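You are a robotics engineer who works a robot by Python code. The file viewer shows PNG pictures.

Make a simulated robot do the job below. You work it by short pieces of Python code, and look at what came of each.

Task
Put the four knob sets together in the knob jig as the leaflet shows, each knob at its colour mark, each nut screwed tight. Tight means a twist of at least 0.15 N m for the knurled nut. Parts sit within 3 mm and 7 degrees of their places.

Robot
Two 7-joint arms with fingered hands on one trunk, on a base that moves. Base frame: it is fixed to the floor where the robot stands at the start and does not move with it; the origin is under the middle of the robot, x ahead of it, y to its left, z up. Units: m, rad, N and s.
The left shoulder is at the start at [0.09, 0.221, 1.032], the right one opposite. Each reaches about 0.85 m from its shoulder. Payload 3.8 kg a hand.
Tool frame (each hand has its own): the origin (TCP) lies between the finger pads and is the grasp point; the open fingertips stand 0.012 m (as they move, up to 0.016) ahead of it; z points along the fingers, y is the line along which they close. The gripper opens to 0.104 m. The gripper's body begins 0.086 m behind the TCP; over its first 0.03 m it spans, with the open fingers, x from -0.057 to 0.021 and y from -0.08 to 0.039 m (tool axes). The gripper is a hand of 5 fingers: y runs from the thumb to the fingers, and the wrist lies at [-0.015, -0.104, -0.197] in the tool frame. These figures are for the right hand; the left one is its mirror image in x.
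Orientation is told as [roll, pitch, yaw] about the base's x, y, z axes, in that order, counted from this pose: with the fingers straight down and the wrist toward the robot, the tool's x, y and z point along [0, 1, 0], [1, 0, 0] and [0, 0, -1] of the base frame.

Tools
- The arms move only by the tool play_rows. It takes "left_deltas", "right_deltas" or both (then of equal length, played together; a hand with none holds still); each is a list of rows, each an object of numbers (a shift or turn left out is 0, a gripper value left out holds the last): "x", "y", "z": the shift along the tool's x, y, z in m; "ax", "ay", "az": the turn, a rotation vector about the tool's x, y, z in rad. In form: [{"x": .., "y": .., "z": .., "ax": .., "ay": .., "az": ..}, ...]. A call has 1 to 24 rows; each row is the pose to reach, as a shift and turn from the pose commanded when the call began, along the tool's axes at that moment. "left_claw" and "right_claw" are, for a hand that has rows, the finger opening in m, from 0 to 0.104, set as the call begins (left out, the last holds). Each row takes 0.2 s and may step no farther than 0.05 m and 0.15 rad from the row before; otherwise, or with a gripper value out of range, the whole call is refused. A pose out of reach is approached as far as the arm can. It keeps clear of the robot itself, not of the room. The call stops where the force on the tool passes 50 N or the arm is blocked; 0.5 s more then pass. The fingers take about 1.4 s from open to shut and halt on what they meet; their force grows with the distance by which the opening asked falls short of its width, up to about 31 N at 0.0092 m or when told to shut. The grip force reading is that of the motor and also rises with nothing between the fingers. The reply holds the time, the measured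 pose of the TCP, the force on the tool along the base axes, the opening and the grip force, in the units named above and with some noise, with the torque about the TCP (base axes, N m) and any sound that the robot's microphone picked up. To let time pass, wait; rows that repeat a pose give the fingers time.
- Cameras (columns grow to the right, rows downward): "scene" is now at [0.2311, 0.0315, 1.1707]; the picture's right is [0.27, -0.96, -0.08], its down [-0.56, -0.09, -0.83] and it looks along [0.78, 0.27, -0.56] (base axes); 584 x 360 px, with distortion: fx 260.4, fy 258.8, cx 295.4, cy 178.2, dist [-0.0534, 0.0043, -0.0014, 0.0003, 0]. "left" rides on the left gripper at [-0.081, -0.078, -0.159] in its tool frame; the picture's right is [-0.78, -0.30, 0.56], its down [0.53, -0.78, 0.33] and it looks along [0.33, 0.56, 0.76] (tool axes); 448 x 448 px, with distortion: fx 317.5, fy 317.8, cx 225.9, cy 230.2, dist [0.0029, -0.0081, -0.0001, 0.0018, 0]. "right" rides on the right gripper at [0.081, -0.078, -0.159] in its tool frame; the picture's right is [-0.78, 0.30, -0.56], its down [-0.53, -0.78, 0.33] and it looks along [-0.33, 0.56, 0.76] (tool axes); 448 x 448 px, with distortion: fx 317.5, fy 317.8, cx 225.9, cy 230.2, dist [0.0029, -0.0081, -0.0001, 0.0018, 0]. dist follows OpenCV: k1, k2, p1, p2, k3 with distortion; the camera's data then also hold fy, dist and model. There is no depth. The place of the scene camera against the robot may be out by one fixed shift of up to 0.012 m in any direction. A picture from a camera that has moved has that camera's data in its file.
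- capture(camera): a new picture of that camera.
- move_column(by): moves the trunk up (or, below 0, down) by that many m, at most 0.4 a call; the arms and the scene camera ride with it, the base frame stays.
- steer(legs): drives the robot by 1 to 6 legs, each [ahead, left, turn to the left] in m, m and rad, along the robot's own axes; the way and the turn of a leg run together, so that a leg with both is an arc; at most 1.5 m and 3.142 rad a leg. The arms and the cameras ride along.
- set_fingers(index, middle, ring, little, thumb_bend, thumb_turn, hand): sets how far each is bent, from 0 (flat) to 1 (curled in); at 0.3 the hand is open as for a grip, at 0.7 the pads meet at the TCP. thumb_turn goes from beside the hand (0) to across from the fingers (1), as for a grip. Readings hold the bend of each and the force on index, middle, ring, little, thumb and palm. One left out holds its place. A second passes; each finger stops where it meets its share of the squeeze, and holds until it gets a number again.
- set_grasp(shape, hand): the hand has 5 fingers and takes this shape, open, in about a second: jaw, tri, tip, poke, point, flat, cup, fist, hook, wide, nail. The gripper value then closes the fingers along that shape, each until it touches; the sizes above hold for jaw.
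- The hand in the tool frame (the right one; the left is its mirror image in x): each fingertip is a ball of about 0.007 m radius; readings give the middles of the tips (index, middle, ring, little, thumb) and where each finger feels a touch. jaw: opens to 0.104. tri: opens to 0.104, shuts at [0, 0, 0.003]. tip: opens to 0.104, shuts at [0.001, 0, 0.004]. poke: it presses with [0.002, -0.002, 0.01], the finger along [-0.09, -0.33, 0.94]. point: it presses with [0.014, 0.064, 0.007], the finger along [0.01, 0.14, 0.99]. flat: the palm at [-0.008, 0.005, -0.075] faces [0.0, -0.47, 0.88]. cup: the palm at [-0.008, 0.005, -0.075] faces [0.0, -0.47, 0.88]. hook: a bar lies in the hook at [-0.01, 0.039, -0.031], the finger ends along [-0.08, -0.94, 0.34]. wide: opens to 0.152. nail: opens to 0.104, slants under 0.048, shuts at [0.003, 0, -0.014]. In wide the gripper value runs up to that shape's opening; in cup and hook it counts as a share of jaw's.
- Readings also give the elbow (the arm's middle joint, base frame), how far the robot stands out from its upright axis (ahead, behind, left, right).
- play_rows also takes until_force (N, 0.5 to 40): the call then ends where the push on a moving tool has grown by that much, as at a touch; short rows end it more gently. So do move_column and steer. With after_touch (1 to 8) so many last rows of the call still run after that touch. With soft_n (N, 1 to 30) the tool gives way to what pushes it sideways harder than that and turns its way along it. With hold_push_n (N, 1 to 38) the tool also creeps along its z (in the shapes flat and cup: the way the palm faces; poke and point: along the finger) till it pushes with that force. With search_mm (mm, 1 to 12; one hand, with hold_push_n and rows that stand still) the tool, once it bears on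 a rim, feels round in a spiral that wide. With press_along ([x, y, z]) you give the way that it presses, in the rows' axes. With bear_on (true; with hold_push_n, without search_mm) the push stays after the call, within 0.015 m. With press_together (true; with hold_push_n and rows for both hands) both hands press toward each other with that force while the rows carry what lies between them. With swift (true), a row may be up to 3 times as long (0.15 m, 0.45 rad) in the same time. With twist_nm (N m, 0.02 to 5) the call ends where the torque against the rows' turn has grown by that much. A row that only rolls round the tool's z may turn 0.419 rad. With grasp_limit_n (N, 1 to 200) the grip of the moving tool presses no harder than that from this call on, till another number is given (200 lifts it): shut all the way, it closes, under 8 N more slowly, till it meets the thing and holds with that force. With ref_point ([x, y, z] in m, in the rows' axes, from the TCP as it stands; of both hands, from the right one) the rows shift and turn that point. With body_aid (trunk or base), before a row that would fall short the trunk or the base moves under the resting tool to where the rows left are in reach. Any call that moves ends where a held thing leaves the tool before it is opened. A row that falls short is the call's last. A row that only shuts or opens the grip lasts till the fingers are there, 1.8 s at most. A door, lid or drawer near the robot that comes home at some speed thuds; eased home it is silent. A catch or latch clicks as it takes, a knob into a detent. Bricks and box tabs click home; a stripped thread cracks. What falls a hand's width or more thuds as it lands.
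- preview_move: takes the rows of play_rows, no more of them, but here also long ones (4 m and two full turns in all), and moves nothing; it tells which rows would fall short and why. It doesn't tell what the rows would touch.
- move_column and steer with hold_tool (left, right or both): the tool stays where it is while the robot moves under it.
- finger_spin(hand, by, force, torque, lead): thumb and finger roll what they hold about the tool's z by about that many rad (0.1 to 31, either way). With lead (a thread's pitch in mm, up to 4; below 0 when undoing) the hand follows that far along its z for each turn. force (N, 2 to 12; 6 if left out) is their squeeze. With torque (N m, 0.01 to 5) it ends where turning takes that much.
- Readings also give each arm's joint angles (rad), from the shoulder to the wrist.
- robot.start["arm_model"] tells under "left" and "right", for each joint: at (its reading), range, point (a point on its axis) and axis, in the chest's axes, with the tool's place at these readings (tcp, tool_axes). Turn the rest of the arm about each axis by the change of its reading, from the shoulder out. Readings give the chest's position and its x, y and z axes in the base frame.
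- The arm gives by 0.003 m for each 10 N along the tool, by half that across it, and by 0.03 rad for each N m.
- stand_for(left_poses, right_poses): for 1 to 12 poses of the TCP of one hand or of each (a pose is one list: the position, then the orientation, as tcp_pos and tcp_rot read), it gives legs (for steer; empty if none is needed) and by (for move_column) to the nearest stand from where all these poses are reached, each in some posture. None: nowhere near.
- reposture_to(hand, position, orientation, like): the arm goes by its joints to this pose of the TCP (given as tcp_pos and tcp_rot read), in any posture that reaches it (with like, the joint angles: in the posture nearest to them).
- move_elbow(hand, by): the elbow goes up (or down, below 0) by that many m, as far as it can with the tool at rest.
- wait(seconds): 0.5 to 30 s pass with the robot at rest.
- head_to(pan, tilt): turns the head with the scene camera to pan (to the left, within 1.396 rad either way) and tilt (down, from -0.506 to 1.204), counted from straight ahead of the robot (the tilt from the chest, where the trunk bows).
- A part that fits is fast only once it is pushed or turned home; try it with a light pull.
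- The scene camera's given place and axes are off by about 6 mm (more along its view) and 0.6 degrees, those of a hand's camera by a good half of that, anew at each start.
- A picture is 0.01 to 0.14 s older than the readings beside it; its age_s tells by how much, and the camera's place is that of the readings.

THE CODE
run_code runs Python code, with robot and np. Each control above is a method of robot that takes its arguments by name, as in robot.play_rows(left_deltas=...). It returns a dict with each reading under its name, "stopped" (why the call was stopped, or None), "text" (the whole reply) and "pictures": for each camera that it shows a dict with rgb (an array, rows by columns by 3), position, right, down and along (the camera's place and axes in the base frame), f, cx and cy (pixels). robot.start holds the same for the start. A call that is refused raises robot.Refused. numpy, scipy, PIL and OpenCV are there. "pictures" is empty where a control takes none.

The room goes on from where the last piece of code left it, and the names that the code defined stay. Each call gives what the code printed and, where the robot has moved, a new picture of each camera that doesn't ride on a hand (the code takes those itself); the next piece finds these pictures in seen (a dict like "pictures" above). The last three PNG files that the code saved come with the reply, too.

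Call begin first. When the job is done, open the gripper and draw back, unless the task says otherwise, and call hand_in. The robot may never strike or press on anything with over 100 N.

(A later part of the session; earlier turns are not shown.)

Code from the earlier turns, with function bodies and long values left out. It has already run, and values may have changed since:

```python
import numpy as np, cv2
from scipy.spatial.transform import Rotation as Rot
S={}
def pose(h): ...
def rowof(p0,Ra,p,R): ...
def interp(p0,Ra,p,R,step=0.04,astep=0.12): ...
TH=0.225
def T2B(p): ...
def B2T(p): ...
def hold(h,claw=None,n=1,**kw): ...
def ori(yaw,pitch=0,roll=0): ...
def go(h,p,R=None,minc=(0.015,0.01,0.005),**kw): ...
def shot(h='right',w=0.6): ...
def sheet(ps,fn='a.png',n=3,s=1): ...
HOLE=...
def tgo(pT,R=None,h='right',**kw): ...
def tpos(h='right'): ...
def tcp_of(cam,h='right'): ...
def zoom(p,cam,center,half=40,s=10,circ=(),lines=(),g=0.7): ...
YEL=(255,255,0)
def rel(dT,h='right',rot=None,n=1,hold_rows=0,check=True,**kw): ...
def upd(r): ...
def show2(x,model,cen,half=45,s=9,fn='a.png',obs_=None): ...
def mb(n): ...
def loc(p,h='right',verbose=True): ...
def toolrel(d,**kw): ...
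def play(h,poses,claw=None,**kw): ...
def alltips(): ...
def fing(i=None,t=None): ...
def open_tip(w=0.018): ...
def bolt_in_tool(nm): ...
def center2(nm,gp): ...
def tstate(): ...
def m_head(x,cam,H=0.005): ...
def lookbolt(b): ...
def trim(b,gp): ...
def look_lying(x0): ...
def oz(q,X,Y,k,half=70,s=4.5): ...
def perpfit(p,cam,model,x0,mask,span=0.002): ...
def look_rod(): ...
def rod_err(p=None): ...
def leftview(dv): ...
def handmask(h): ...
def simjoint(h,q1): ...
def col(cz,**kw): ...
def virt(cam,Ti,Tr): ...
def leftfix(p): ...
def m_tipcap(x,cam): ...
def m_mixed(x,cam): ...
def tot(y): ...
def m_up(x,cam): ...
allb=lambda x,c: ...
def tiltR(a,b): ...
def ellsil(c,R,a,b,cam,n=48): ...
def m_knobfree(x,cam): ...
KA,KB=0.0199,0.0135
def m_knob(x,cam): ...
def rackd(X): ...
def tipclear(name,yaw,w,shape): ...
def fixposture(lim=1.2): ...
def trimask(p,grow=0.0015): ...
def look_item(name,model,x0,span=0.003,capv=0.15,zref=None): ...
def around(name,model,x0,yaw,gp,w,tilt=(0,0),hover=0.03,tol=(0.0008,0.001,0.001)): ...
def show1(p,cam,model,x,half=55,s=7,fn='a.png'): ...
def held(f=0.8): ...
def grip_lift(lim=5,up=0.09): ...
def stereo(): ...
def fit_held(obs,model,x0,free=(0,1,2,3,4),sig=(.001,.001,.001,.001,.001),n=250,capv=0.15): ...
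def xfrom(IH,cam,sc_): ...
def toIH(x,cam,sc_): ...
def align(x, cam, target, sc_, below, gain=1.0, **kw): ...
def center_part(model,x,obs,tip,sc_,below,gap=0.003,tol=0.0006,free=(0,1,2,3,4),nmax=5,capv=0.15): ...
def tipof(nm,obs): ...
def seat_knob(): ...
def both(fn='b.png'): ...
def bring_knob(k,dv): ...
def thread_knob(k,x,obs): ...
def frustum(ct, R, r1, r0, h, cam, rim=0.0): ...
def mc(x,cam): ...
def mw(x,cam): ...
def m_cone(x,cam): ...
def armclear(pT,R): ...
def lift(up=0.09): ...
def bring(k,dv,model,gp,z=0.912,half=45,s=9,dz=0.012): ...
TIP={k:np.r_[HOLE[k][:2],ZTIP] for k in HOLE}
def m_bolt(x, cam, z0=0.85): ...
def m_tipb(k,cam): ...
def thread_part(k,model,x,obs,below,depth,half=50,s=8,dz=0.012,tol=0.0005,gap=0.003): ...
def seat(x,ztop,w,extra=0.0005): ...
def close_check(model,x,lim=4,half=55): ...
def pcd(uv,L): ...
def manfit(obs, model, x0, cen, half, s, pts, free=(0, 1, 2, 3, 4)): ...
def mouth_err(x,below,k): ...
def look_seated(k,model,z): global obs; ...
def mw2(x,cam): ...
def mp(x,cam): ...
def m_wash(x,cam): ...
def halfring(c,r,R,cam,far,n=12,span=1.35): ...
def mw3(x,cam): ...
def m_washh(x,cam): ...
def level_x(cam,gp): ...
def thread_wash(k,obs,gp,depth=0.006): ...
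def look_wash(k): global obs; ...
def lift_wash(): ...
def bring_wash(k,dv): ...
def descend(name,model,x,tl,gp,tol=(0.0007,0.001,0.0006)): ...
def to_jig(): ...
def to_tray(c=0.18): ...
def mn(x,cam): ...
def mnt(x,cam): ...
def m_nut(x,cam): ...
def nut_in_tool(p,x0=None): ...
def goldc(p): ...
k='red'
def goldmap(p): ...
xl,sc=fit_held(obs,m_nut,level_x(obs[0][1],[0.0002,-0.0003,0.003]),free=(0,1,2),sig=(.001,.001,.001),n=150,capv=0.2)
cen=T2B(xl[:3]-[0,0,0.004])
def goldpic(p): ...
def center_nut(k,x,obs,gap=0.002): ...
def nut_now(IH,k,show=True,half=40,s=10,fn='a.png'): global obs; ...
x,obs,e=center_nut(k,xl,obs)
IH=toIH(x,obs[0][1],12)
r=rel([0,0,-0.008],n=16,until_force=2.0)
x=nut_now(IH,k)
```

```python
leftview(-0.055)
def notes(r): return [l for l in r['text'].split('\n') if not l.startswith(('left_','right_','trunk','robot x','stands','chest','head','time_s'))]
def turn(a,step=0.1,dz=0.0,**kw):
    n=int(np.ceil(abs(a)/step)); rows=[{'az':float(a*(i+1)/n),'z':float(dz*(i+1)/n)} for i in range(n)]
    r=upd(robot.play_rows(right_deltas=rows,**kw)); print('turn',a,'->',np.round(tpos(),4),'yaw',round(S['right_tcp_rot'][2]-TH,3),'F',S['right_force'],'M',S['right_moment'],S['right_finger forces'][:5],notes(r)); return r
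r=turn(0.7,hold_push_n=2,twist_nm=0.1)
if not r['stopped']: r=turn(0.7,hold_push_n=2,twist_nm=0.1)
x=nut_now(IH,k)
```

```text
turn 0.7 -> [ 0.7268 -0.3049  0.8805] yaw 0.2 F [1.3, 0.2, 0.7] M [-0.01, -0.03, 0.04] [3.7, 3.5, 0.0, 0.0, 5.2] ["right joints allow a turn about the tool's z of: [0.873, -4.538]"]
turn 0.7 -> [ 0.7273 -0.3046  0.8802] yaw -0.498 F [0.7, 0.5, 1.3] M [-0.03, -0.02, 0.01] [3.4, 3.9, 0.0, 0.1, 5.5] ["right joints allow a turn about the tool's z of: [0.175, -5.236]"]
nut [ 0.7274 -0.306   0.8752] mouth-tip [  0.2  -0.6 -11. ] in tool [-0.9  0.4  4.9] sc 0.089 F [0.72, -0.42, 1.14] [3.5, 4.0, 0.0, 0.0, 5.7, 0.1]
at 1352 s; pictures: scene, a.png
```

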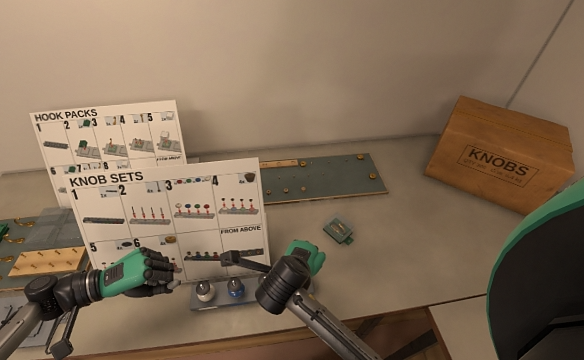

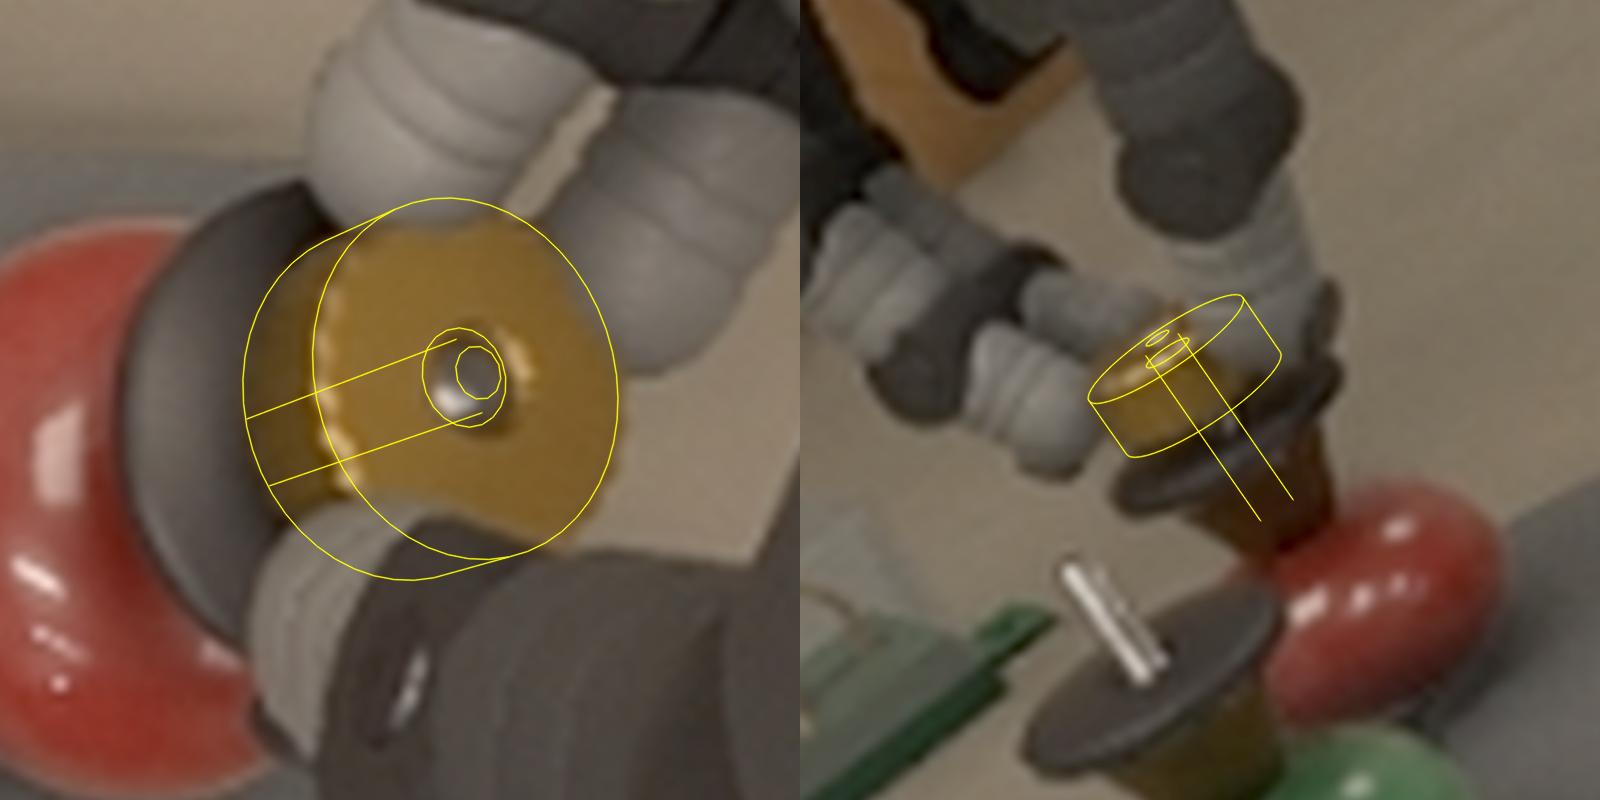

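```python
def yawnow(): return S['right_tcp_rot'][2]-TH
def swing(pT,yaw,step=0.15):
    p0,Ra=pose('right'); y0=yawnow(); n=max(2,int(np.ceil(abs(yaw-y0)/step))); P=T2B(pT); R=ori(yaw)
    assert n<=24
    dR=Rot.from_matrix(ori(y0).T@Ra).as_rotvec()
    ps=[(p0+(P-p0)*min(1,(i+1)/max(1,n//2)),ori(y0+(yaw-y0)*(i+1)/n)@Rot.from_rotvec(dR*(1-(i+1)/n)).as_matrix()) for i in range(n)]
    r=upd(robot.play_rows(right_deltas=[rowof(p0,Ra,p,R_) for p,R_ in ps]))
    if r['stopped']: raise Exception(r['stopped'])
    return r
def free_nut(k,z0,fn='a.png',show=True):
    global obs
    obs=stereo(); x2,sc=fit_held(obs,m_nut,np.r_[HOLE[k][:2],z0,0,0],free=(0,1,2),sig=(.0006,.0006,.001),n=150,capv=0.2)
    print('free nut',np.round(x2[:3],4),'sc',round(sc,3),'in tool',np.round(toIH(x2,obs[0][1],12)[0]*1000,1))
    if show: show2(x2,m_nut,T2B(x2[:3]-[0,0,0.008]),half=40,s=10,fn=fn)
    return x2
hold('right',0.032,n=2,grasp_limit_n=200); print(S['right_finger forces'])
swing(np.r_[HOLE[k][:2],0.882],0.9,step=0.14); print(S['right_force'],S['right_joint angles'])
rel([0,0,0.018],n=3)
x=free_nut(k,0.877)
```

```text
[0.1, 0.1, 0.1, 0.1, 0.0, 0.0]
[-0.4, -0.7, -0.6] [-0.209, 0.901, -0.538, 2.135, 0.433, -0.778, 0.251]
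free nut [ 0.7275 -0.3056  0.8765] sc 0.136 in tool [-0.2  0.2 24. ]
at 1358 s; pictures: scene, a.png
```

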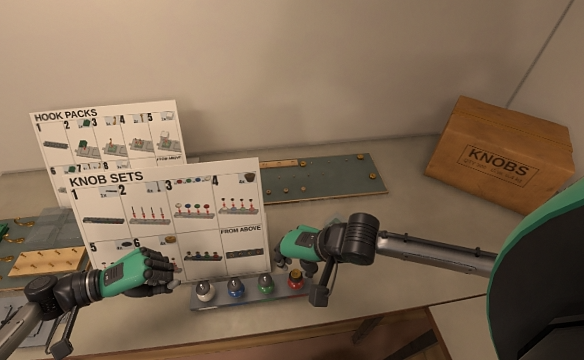

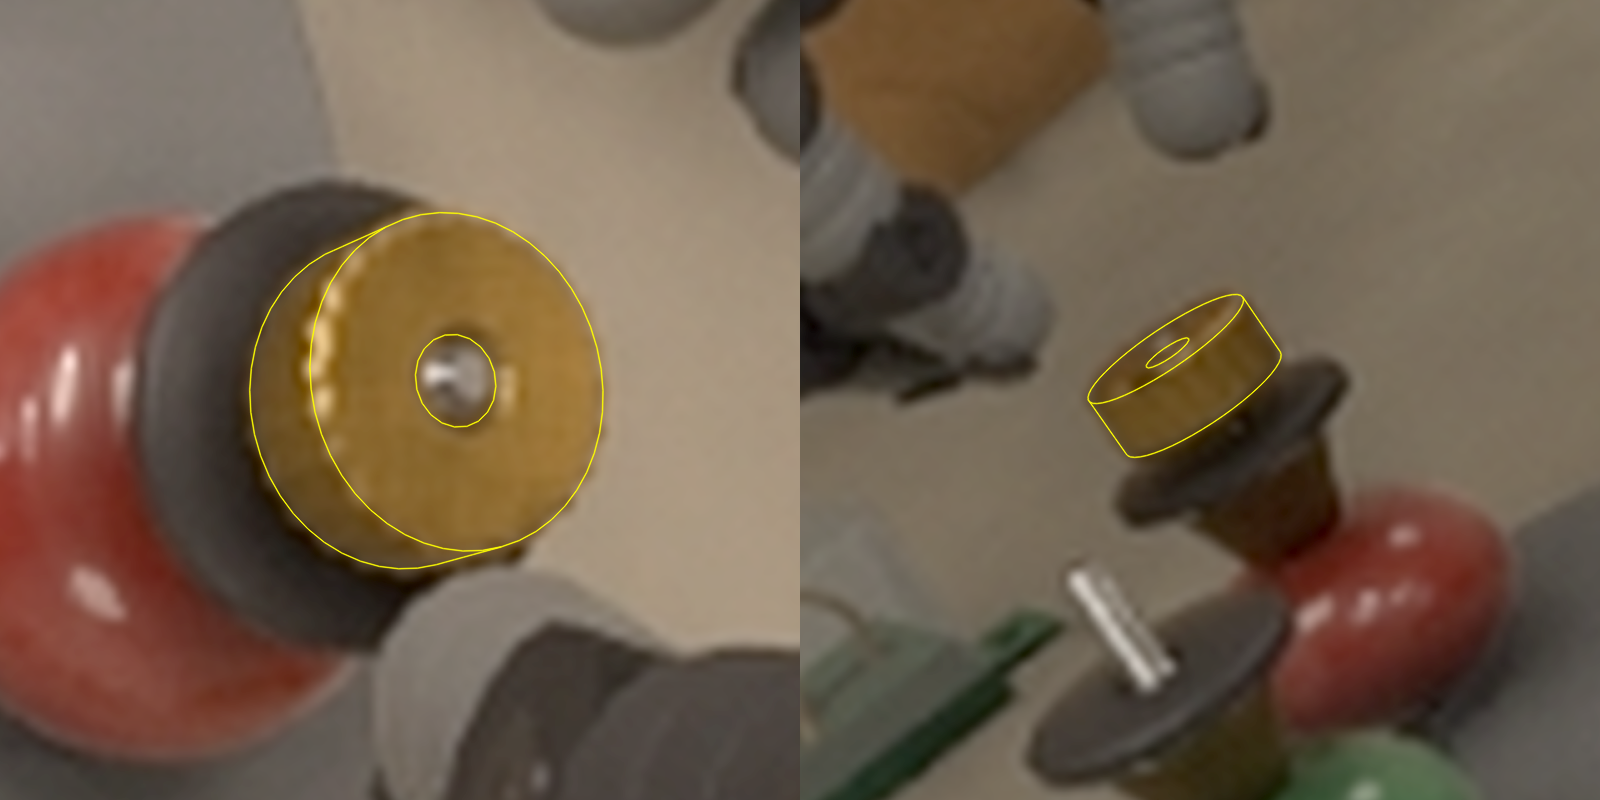

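```python
def stroke(k,zn,y0=1.6,a=2.1,lim=6,tw=0.06,push=2,step=0.1,dg=0.0012):
    # zn: height of the nut's upper edge
    if tpos()[2]>zn+0.008:
        swing(np.r_[HOLE[k][:2],tpos()[2]],y0); r=rel(np.r_[HOLE[k][:2],zn+dg]-tpos(),n=6,until_force=3)
        if r['stopped']: raise Exception('touch on the way down')
    else: swing(np.r_[HOLE[k][:2],zn+dg],y0)
    hold('right',0.0,n=1,grasp_limit_n=lim); hold('right',n=1); f=S['right_finger forces']
    if min(f[0],f[1],f[4])<0.3: print('uneven',f); alltips()
    r=turn(a,step=step,hold_push_n=push,twist_nm=tw); st_=r['stopped']; done=y0-yawnow()
    hold('right',0.030,n=1,grasp_limit_n=200)
    return st_,done
def raise_look(k,zn,**kw):
    swing(np.r_[HOLE[k][:2],tpos()[2]],0.9); rel([0,0,zn+0.024-tpos()[2]],n=4); return free_nut(k,zn,**kw)
zn=0.8765; tot=1.4
for i in range(3):
    st_,done=stroke(k,zn); tot+=done
    if st_: break
x=raise_look(k,zn-0.001); print(tot)
```

```text
turn 2.1 -> [ 0.7264 -0.3056  0.8763] yaw -0.499 F [-1.1, -0.3, 0.8] M [-0.06, 0.02, 0.04] [4.8, 3.0, 0.0, 0.0, 5.9] ["right joints allow a turn about the tool's z of: [0.175, -5.236]"]
turn 2.1 -> [ 0.7277 -0.3069  0.8756] yaw -0.496 F [-0.8, -0.1, 2.7] M [0.01, 0.0, 0.01] [3.8, 2.2, 0.1, 0.1, 5.4] ["right joints allow a turn about the tool's z of: [0.175, -5.236]"]
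turn 2.1 -> [ 0.7263 -0.3067  0.8757] yaw -0.504 F [-0.2, 0.9, 2.7] M [0.04, 0.0, 0.02] [2.4, 4.9, 0.0, 0.0, 5.8] ["right joints allow a turn about the tool's z of: [0.349, -5.236]"]
free nut [ 0.7273 -0.3056  0.8758] sc 0.127 in tool [-0.3 -0.2 23.5]
7.699000000000001
at 1397 s; pictures: scene, a.png
```

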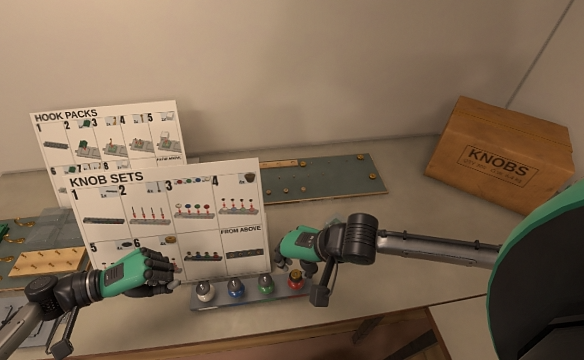

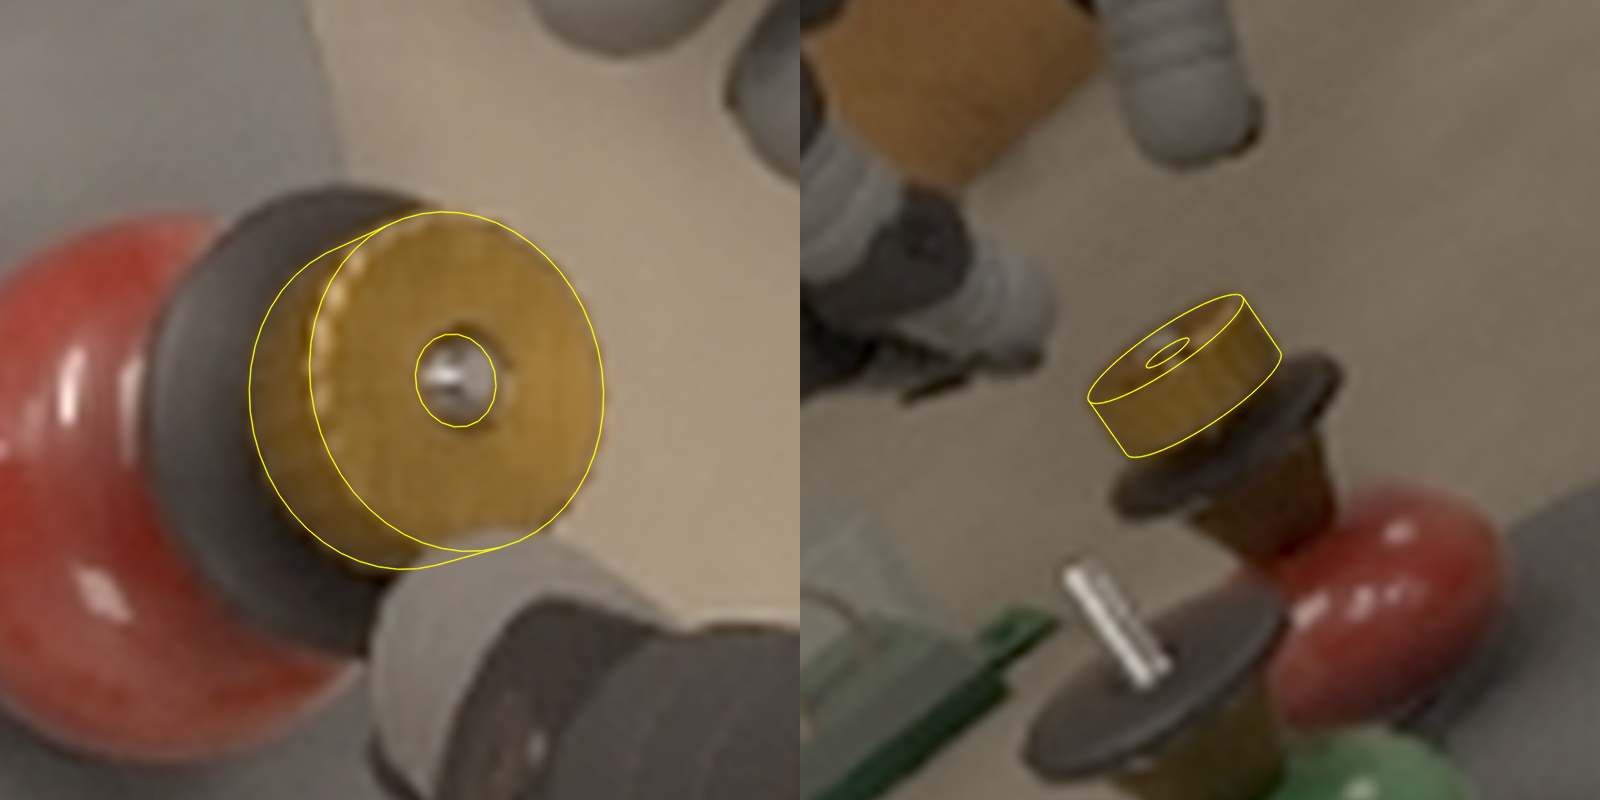

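```python
zn=0.8758
for i in range(12):
    st_,done=stroke(k,zn); tot+=done; zn-=done*0.0008/(2*np.pi)
    if st_: break
x=raise_look(k,zn); print(tot, zn)
```

```text
turn 2.1 -> [ 0.7266 -0.3036  0.8748] yaw -0.497 F [0.8, 0.1, 0.7] M [0.05, -0.01, 0.02] [4.0, 2.7, 0.0, 0.1, 4.0] ["right joints allow a turn about the tool's z of: [0.175, -5.236]"]
turn 2.1 -> [ 0.7263 -0.3057  0.8763] yaw -0.502 F [-0.3, -1.0, 0.2] M [0.04, -0.02, 0.05] [4.0, 2.4, 0.1, 0.1, 5.4] ["right joints allow a turn about the tool's z of: [0.349, -5.236]"]
turn 2.1 -> [ 0.7274 -0.3069  0.8751] yaw -0.505 F [-0.2, -0.3, 0.6] M [0.02, 0.02, 0.04] [2.7, 2.6, 0.1, 0.0, 3.8] ["right joints allow a turn about the tool's z of: [0.349, -5.236]"]
turn 2.1 -> [ 0.7269 -0.3036  0.8735] yaw -0.503 F [-0.7, -0.6, 3.3] M [-0.04, -0.03, 0.03] [3.8, 3.7, 0.0, 0.1, 5.5] ["right joints allow a turn about the tool's z of: [0.349, -5.236]"]
turn 2.1 -> [ 0.728  -0.3056  0.8755] yaw -0.501 F [-0.6, -1.9, 2.8] M [-0.01, 0.0, 0.03] [4.8, 2.7, 0.0, 0.0, 6.7] ["right joints allow a turn about the tool's z of: [0.349, -5.236]"]
turn 2.1 -> [ 0.7268 -0.3052  0.8746] yaw -0.498 F [0.2, 0.3, 0.7] M [-0.01, -0.01, 0.03] [4.6, 3.6, 0.0, 0.0, 6.2] ["right joints allow a turn about the tool's z of: [0.349, -5.236]"]
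turn 2.1 -> [ 0.7288 -0.307   0.8745] yaw -0.504 F [0.5, -1.1, 1.1] M [-0.01, -0.03, 0.05] [4.1, 4.7, 0.1, 0.0, 5.1] ["right joints allow a turn about the tool's z of: [0.349, -5.236]"]
turn 2.1 -> [ 0.7282 -0.3045  0.8754] yaw -0.505 F [2.0, 0.7, 3.3] M [-0.02, -0.01, 0.05] [4.9, 5.0, 0.1, 0.0, 4.6] ["right joints allow a turn about the tool's z of: [0.349, -5.236]"]
turn 2.1 -> [ 0.727  -0.3053  0.8738] yaw -0.503 F [-0.3, -0.3, 1.2] M [0.0, -0.02, 0.01] [2.5, 3.3, 0.0, 0.0, 3.4] ["right joints allow a turn about the tool's z of: [0.349, -5.236]"]
turn 2.1 -> [ 0.7271 -0.3045  0.8743] yaw -0.498 F [-0.2, 0.1, 1.4] M [0.03, -0.03, 0.03] [3.0, 3.2, 0.0, 0.0, 4.0] ["right joints allow a turn about the tool's z of: [0.349, -5.236]"]
turn 2.1 -> [ 0.7274 -0.3044  0.8759] yaw -0.499 F [0.5, -0.7, 0.0] M [0.01, -0.03, 0.04] [2.6, 4.8, 0.0, 0.1, 4.7] ["right joints allow a turn about the tool's z of: [0.349, -5.236]"]
  > stopped in row 14 (right hand): the torque grew by the amount asked; the commanded pose is now the measured one
turn 2.1 -> [ 0.7261 -0.3065  0.8784] yaw 0.328 F [1.0, 3.0, 1.3] M [0.02, -0.01, 0.04] [0.1, 4.0, 0.1, 0.0, 1.9] ["right joints allow a turn about the tool's z of: [1.222, -4.363]", 'stopped in row 14 (right hand): the torque grew by the amount asked; the commanded pose is now the measured one']
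free nut [ 0.7314 -0.3078  0.864 ] sc 0.087 in tool [-4.   1.2 32.7]
32.086 0.8726949507222543
at 1541 s; pictures: scene, a.png
```

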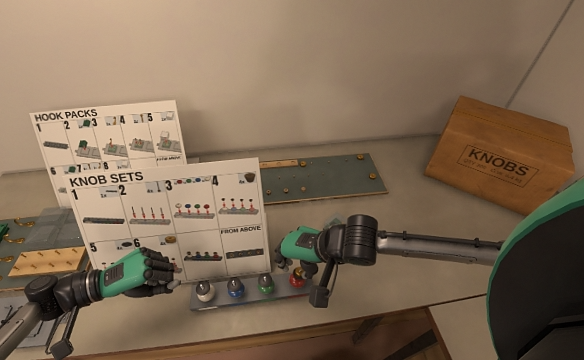

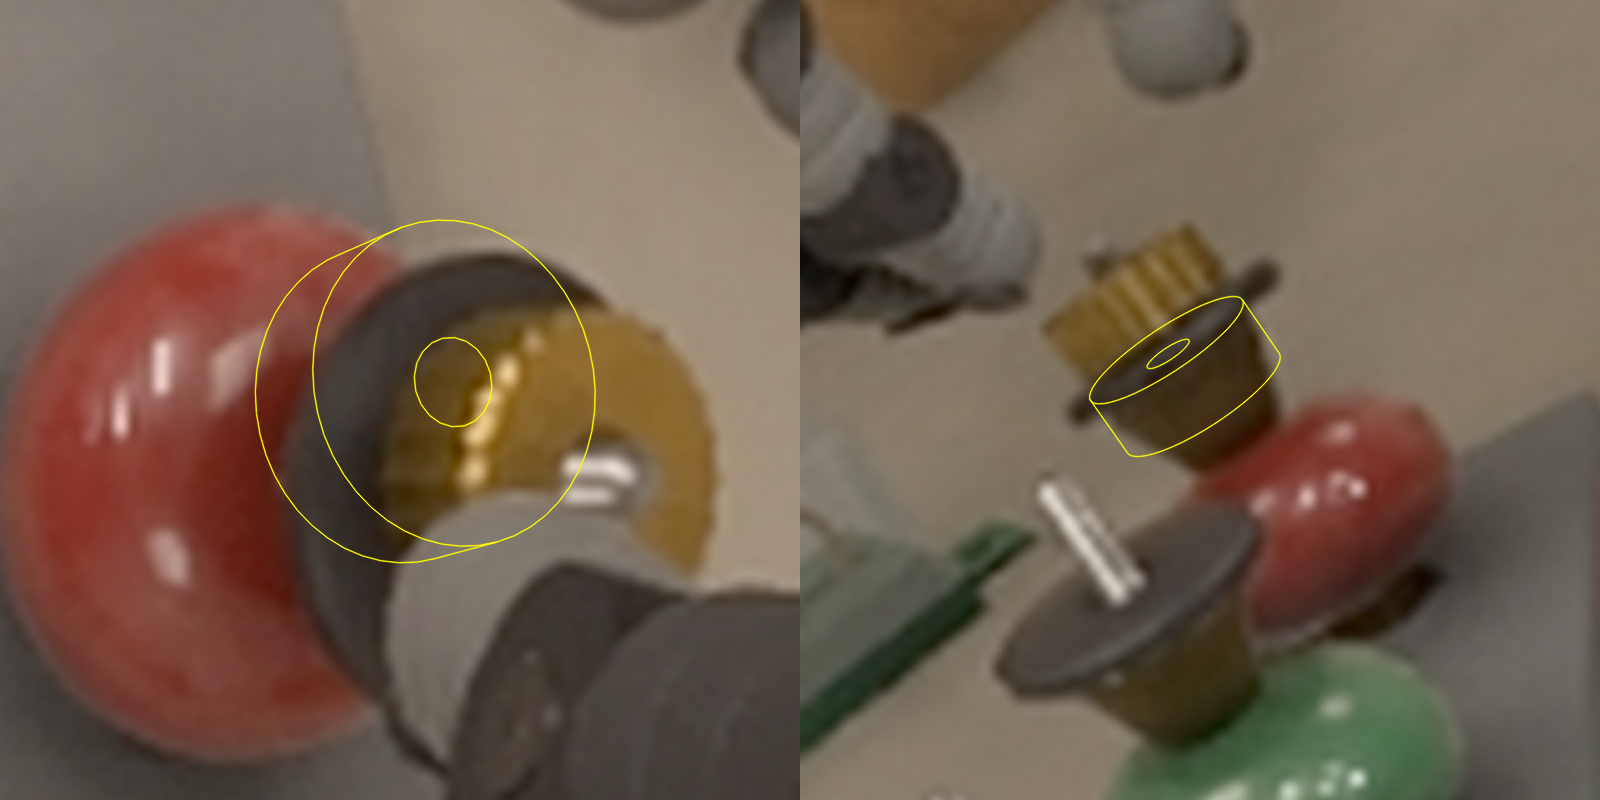

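```python
print(S['right_finger forces'],S['right_force'])
rel([0,0,0.03],n=4)
leftview(-0.14)
obs=stereo(); cen=T2B(np.r_[HOLE[k][:2],0.85])
pl=obs[1][0]; pr=obs[0][0]
sheet([zoom(p,c,cen,half=65,s=7,g=0.55,lines=[(L,YEL) for L in m_up(HOLE[k],c)]) for p,c,m in obs],'a.png',n=2)
sheet([zoom(p,c,cen,half=65,s=7,g=0.55) for p,c,m in obs],'b.png',n=2)
```

```text
[0.1, 0.1, 0.0, 0.0, 0.0, 0.0] [-0.3, 0.0, -0.3]
at 1543 s; pictures: scene, a.png, b.png
```

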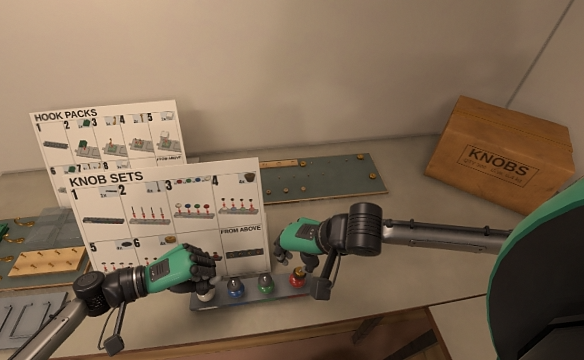

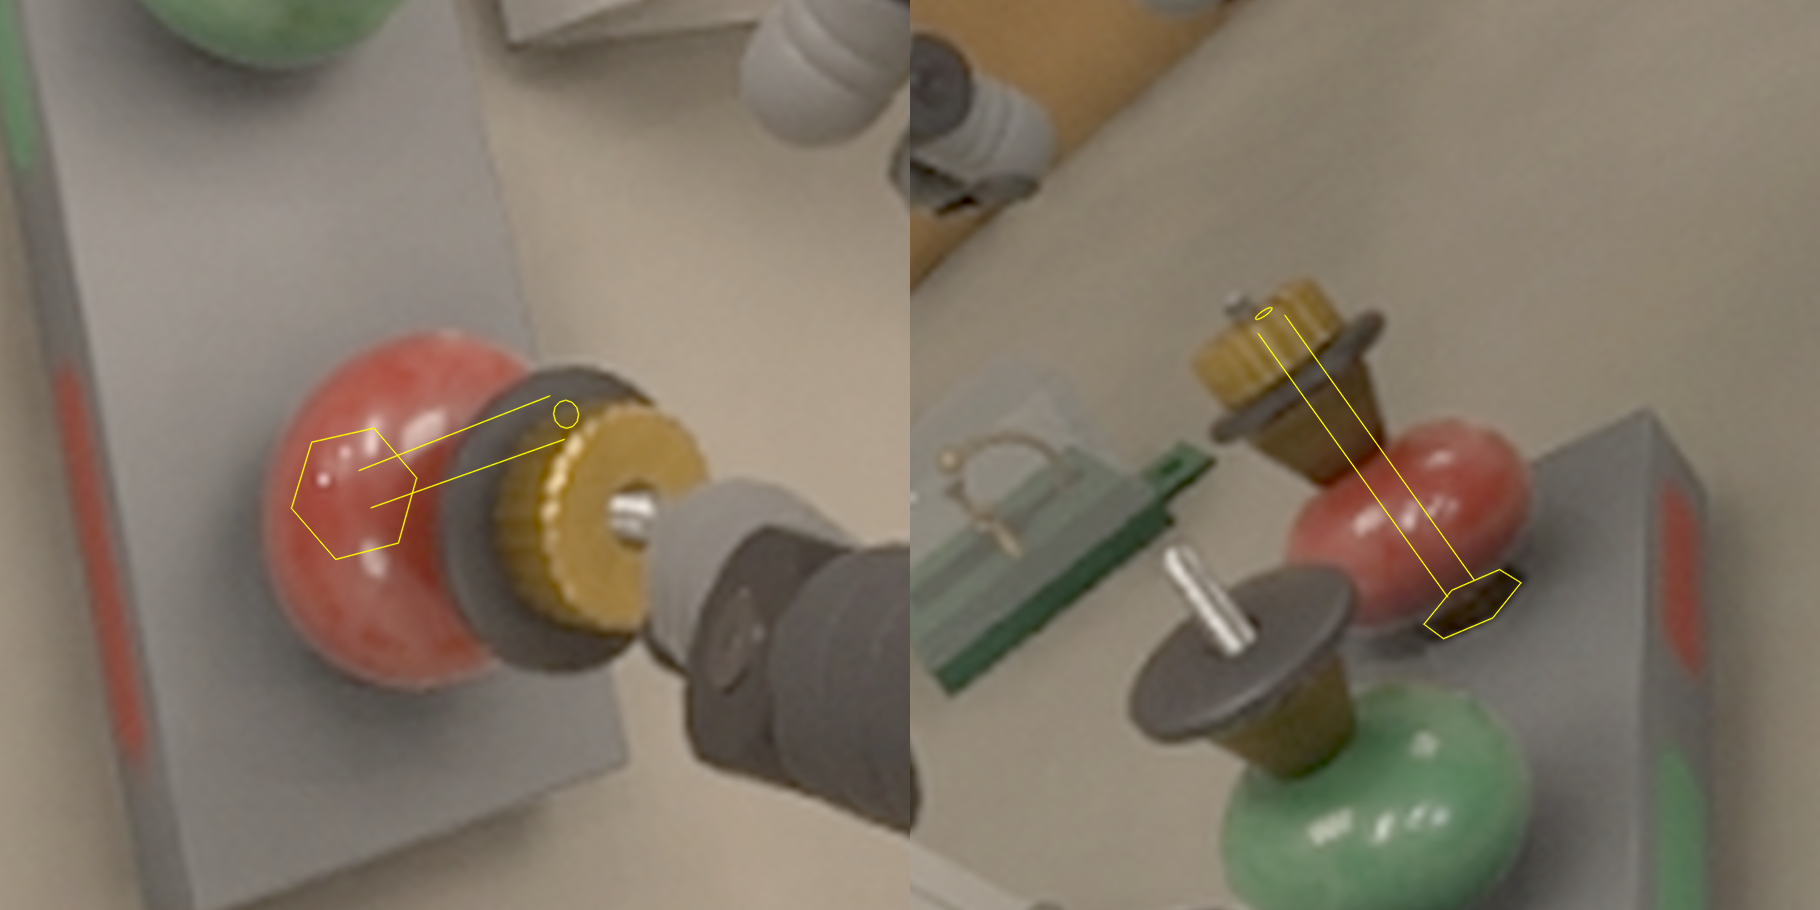

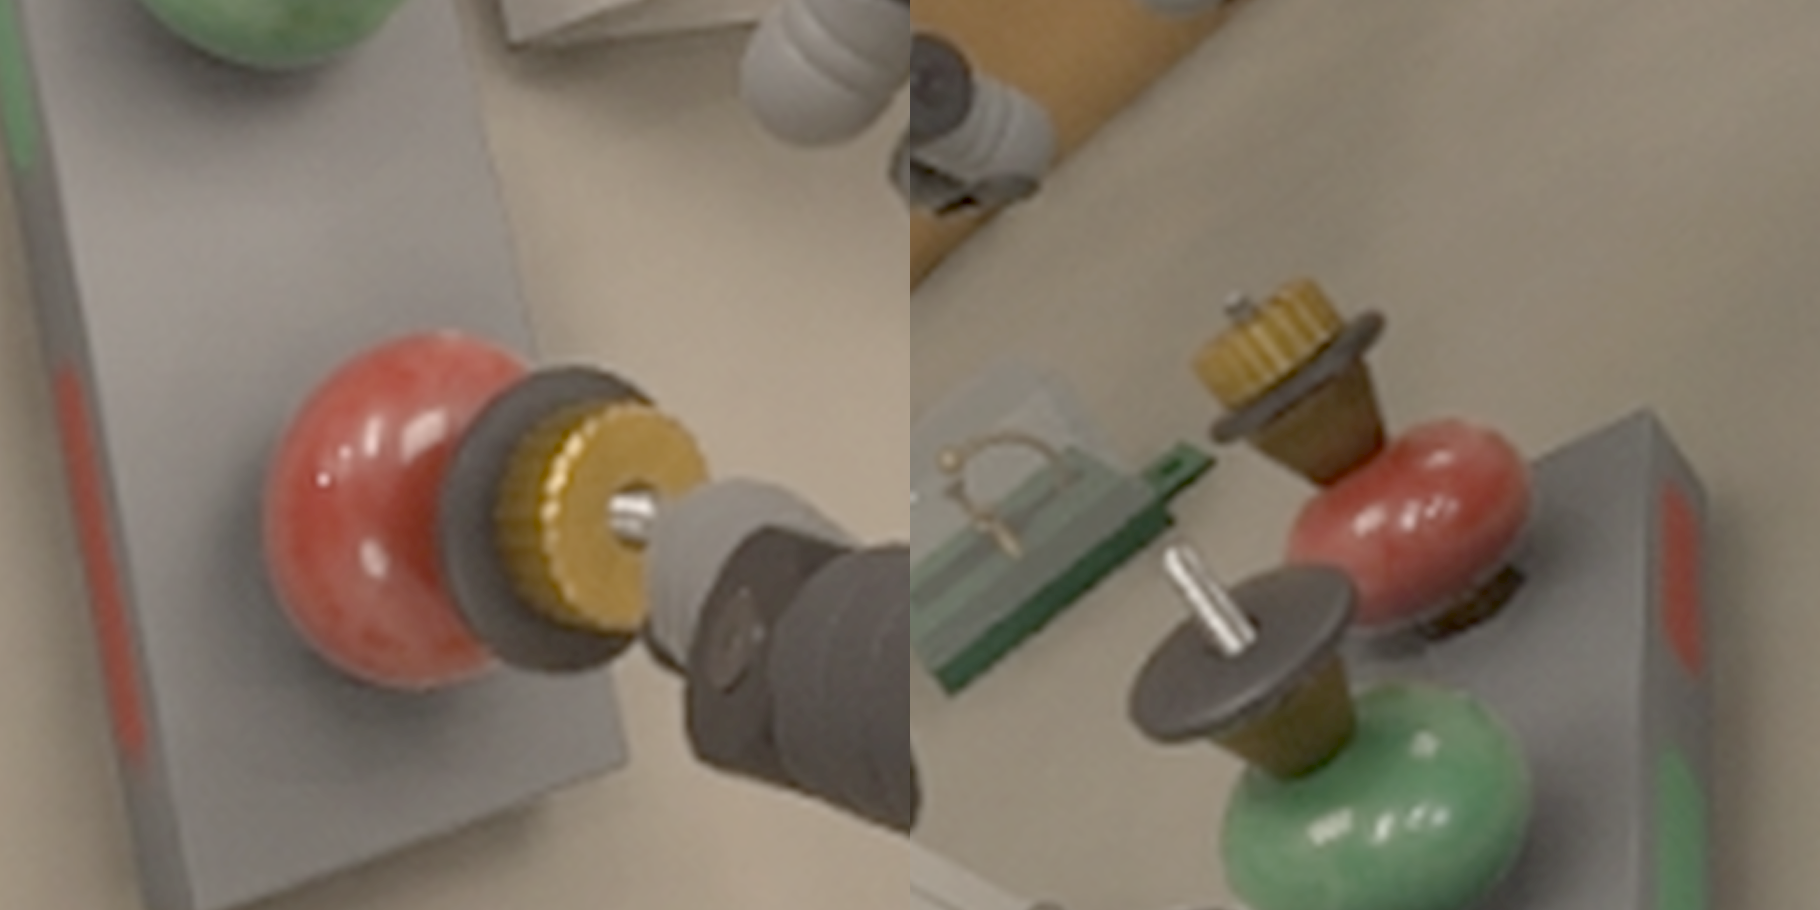

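```python
def m_set(x,cam,nut=0.0395):
    # x: knob centre, tilt
    c=T2B(x[:3]); R=tiltR(x[3]*12,x[4]*12); z=R[:,2]
    out=[ellsil(c,R,KA,KB,cam)]
    out+=frustum(c+z*0.026,R,0.0111,0.006,0.0138,cam)[1:]
    out+=[halfring(c+z*0.0288,0.01585,R,cam,True,n=30,span=1.57),halfring(c+z*0.0277,0.01585,R,cam,False,n=30,span=1.57)]
    out+=frustum(c+z*nut,R,0.0109,0.0109,0.0084,cam)
    return out
tgo([0.735,-0.35,0.935],ori(0.9)); o2=stereo()
obs3=[obs[0],obs[1],o2[0]]
best=None
for t0 in ([0.15,0.05],[0.2,0.1],[0.1,0.1]):
    ax=tiltR(*t0)[:,2]; c0=B2T(T2B(np.r_[HOLE[k][:2],0.822])+ax*0.016)
    xx,sc=fit_held(obs3,m_set,np.r_[c0,np.array(t0)/12],sig=(.002,.002,.002,.004,.004),n=300,capv=0.2); print(xx,xx[3:]*12,sc)
    if best is None or sc>best[0]: best=(sc,xx)
xs=best[1]; Rs=tiltR(xs[3]*12,xs[4]*12)
print('head top',B2T(T2B(xs[:3])-Rs[:,2]*0.013),'nut top',B2T(T2B(xs[:3])+Rs[:,2]*0.0395))
sheet([zoom(p,c,cen,half=60,s=5.4,g=0.55,lines=[(L,YEL) for L in m_set(xs,c)]) for p,c,m in obs3],'a.png',n=3)
```

```text
[ 0.7303 -0.31    0.8347  0.0145  0.0076] [0.1734 0.0909] 0.12409185489544398
[ 0.7304 -0.31    0.8347  0.0145  0.0076] [0.1735 0.0908] 0.12408900642351141
[ 0.7303 -0.31    0.8347  0.0145  0.0076] [0.1735 0.0911] 0.12409124436145495
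head top [ 0.7292 -0.3078  0.8219] nut top [ 0.7339 -0.3168  0.8734]
at 1545 s; pictures: scene, a.png
```

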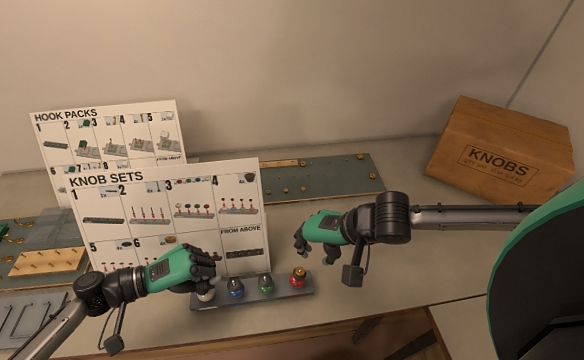

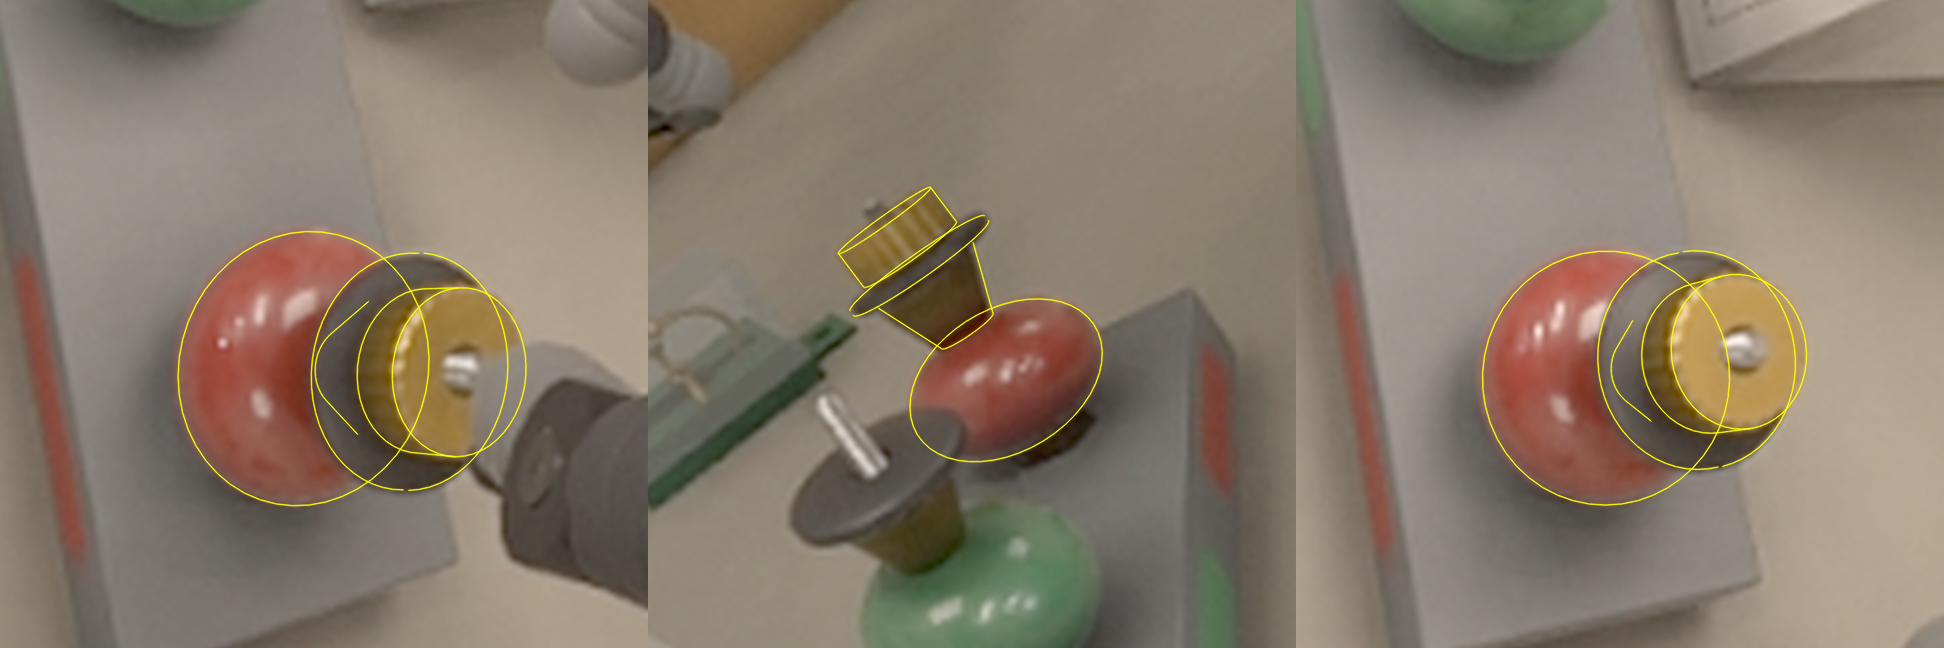

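```python
D=Rot.from_rotvec(T2B([xs[3]*12,xs[4]*12,0])).as_matrix(); Rt=D@ori(0.9)
nt=T2B(xs[:3])+Rs[:,2]*0.0395; GT=np.array([-0.0003,-0.0005,0.0012])
hold('right',0.036,grasp_limit_n=200)
go('right',nt+Rs[:,2]*0.025-Rt@GT,Rt,step=0.02)
for dz in (0.012,0.0):
    p=shot(w=0.5); c=loc(p,verbose=False); t,R=tcp_of(c); tl=R.T@(nt-t); print(np.round(tl*1000,1))
    r=toolrel(tl-GT-[0,0,dz],n=6,until_force=2.5); print(r['stopped'])
obs=stereo(); t,R=tcp_of(obs[0][1]); print(np.round(R.T@(nt-t)*1000,1),S['right_finger forces'])
show2(xs,m_set,nt-[0,0,0.015],half=55,s=8)
```

```text
[ 1.5 -0.5 27.8]
None
[-1.   0.6 12.8]
None
[-0.1 -1.3  0.8] [0.1, 0.0, 0.1, 0.0, 0.0, 0.0]
at 1551 s; pictures: scene, a.png
```

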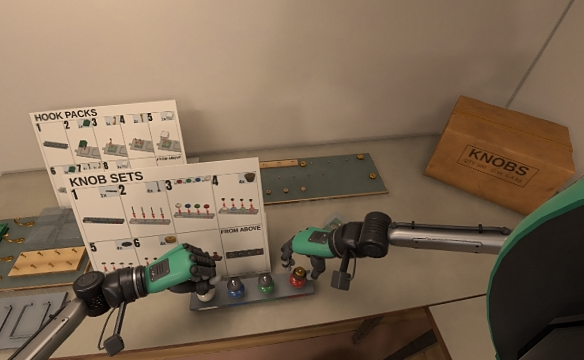

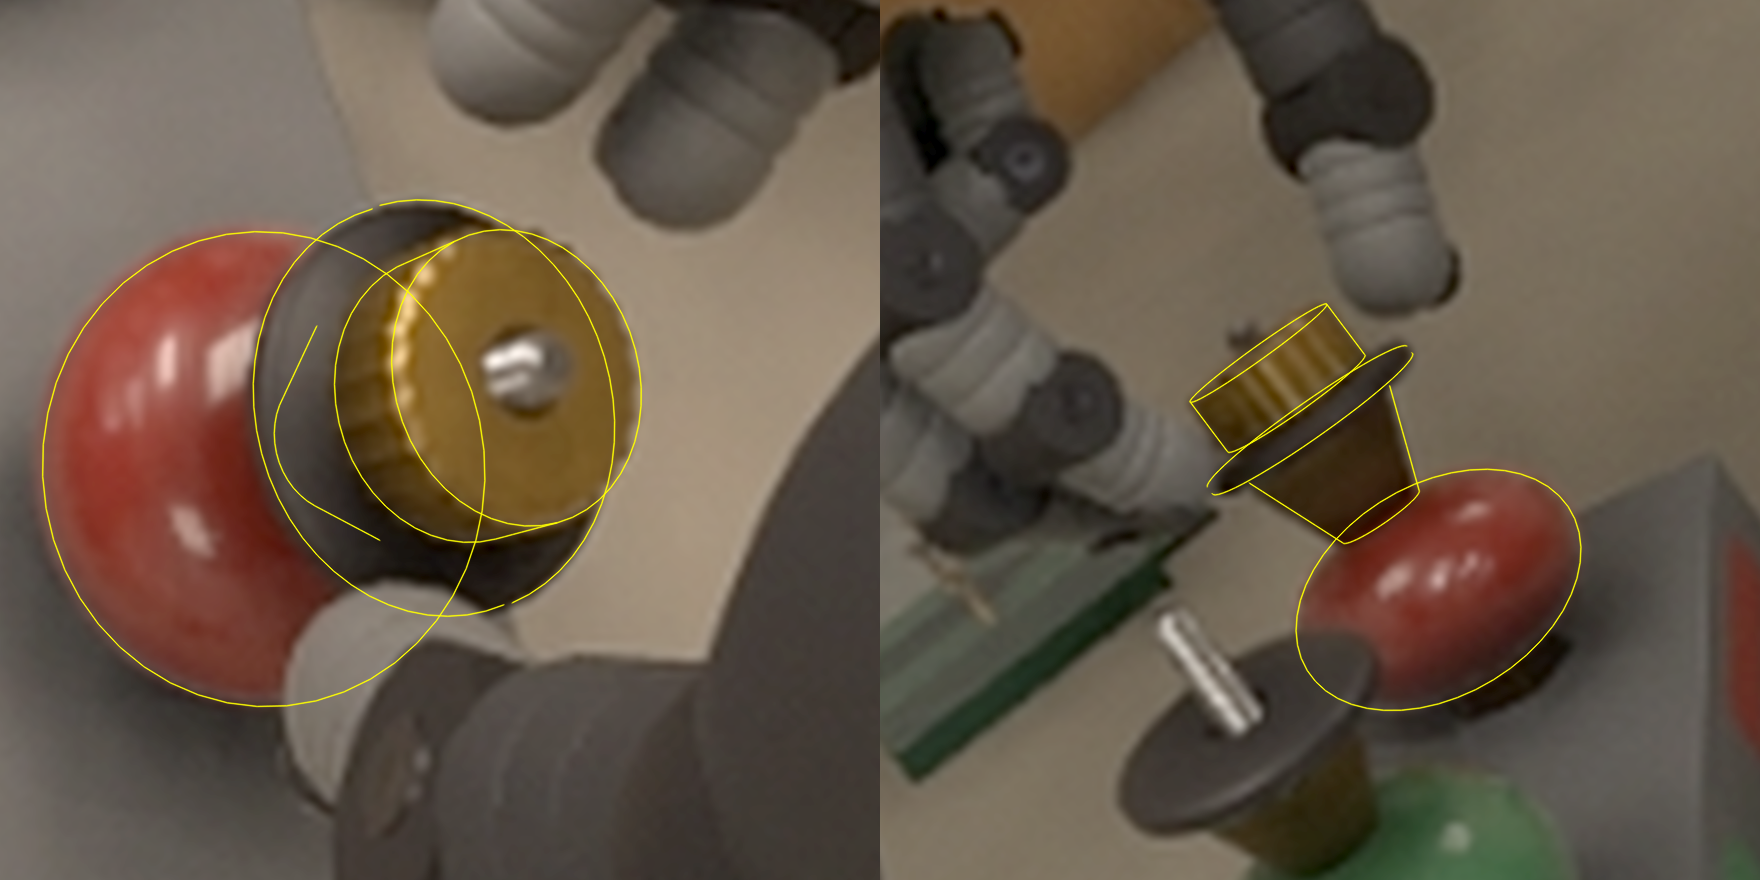

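```python
hold('right',0.0,n=1,grasp_limit_n=9); hold('right',n=2); print(S['right_finger forces'],S['right_force']); alltips()
p=shot(w=0.5); t,R=tcp_of(loc(p,verbose=False)); gl=R.T@(nt-t); print(np.round(gl*1000,1))
p0,Ra=pose('right'); Rn=ori(0.98); pn=T2B(np.r_[HOLE[k][:2],0.874])-Rn@gl+(p0-t)
r=play('right',interp(p0,Ra,pn,Rn,step=0.0012),until_force=5); print(r['stopped'],tpos(),S['right_force'],S['right_moment'],S['right_finger forces'])
obs=stereo(); xs,sc=fit_held(obs,m_set,np.r_[HOLE[k][:2],0.8345,0,0],sig=(.001,.001,.001,.003,.003),n=200,capv=0.2); print(xs,xs[3:]*12,sc,S['right_mean force']); alltips()
show2(xs,m_set,T2B(xs[:3])+[0,0,0.02],half=55,s=8)
```

```text
[7.4, 2.0, 0.0, 0.1, 7.4, 0.0] [0.6, 0.0, 1.5]
   right_touch: [[0.0089, 0.0079, 0.0062], [-0.0049, 0.0084, 0.0029], -, -, [-0.0004, -0.0122, 0.003]] tips [0.0094, 0.0117, 0.0038] [-0.0092, 0.0118, 0.0036] [0.001, -0.0175, 0.0026]
[-0.1 -1.7  1.3]
None [ 0.7278 -0.3042  0.875 ] [1.9, 0.5, 1.6] [0.01, -0.07, 0.01] [6.6, 5.3, 0.0, 0.0, 7.3, 0.1]
[ 0.7282 -0.3064  0.8332 -0.     -0.0022] [-0.0004 -0.0269] 0.0813599856404696 [1.06, 0.6, 0.91]
   right_touch: [[0.0076, 0.0067, 0.0041], [-0.0058, 0.0094, 0.0061], -, -, [-0.0003, -0.0124, 0.0026]] tips [0.0088, 0.0117, 0.0043] [-0.0092, 0.0118, 0.0036] [0.001, -0.0175, 0.0026]
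at 1557 s; pictures: scene, a.png
```

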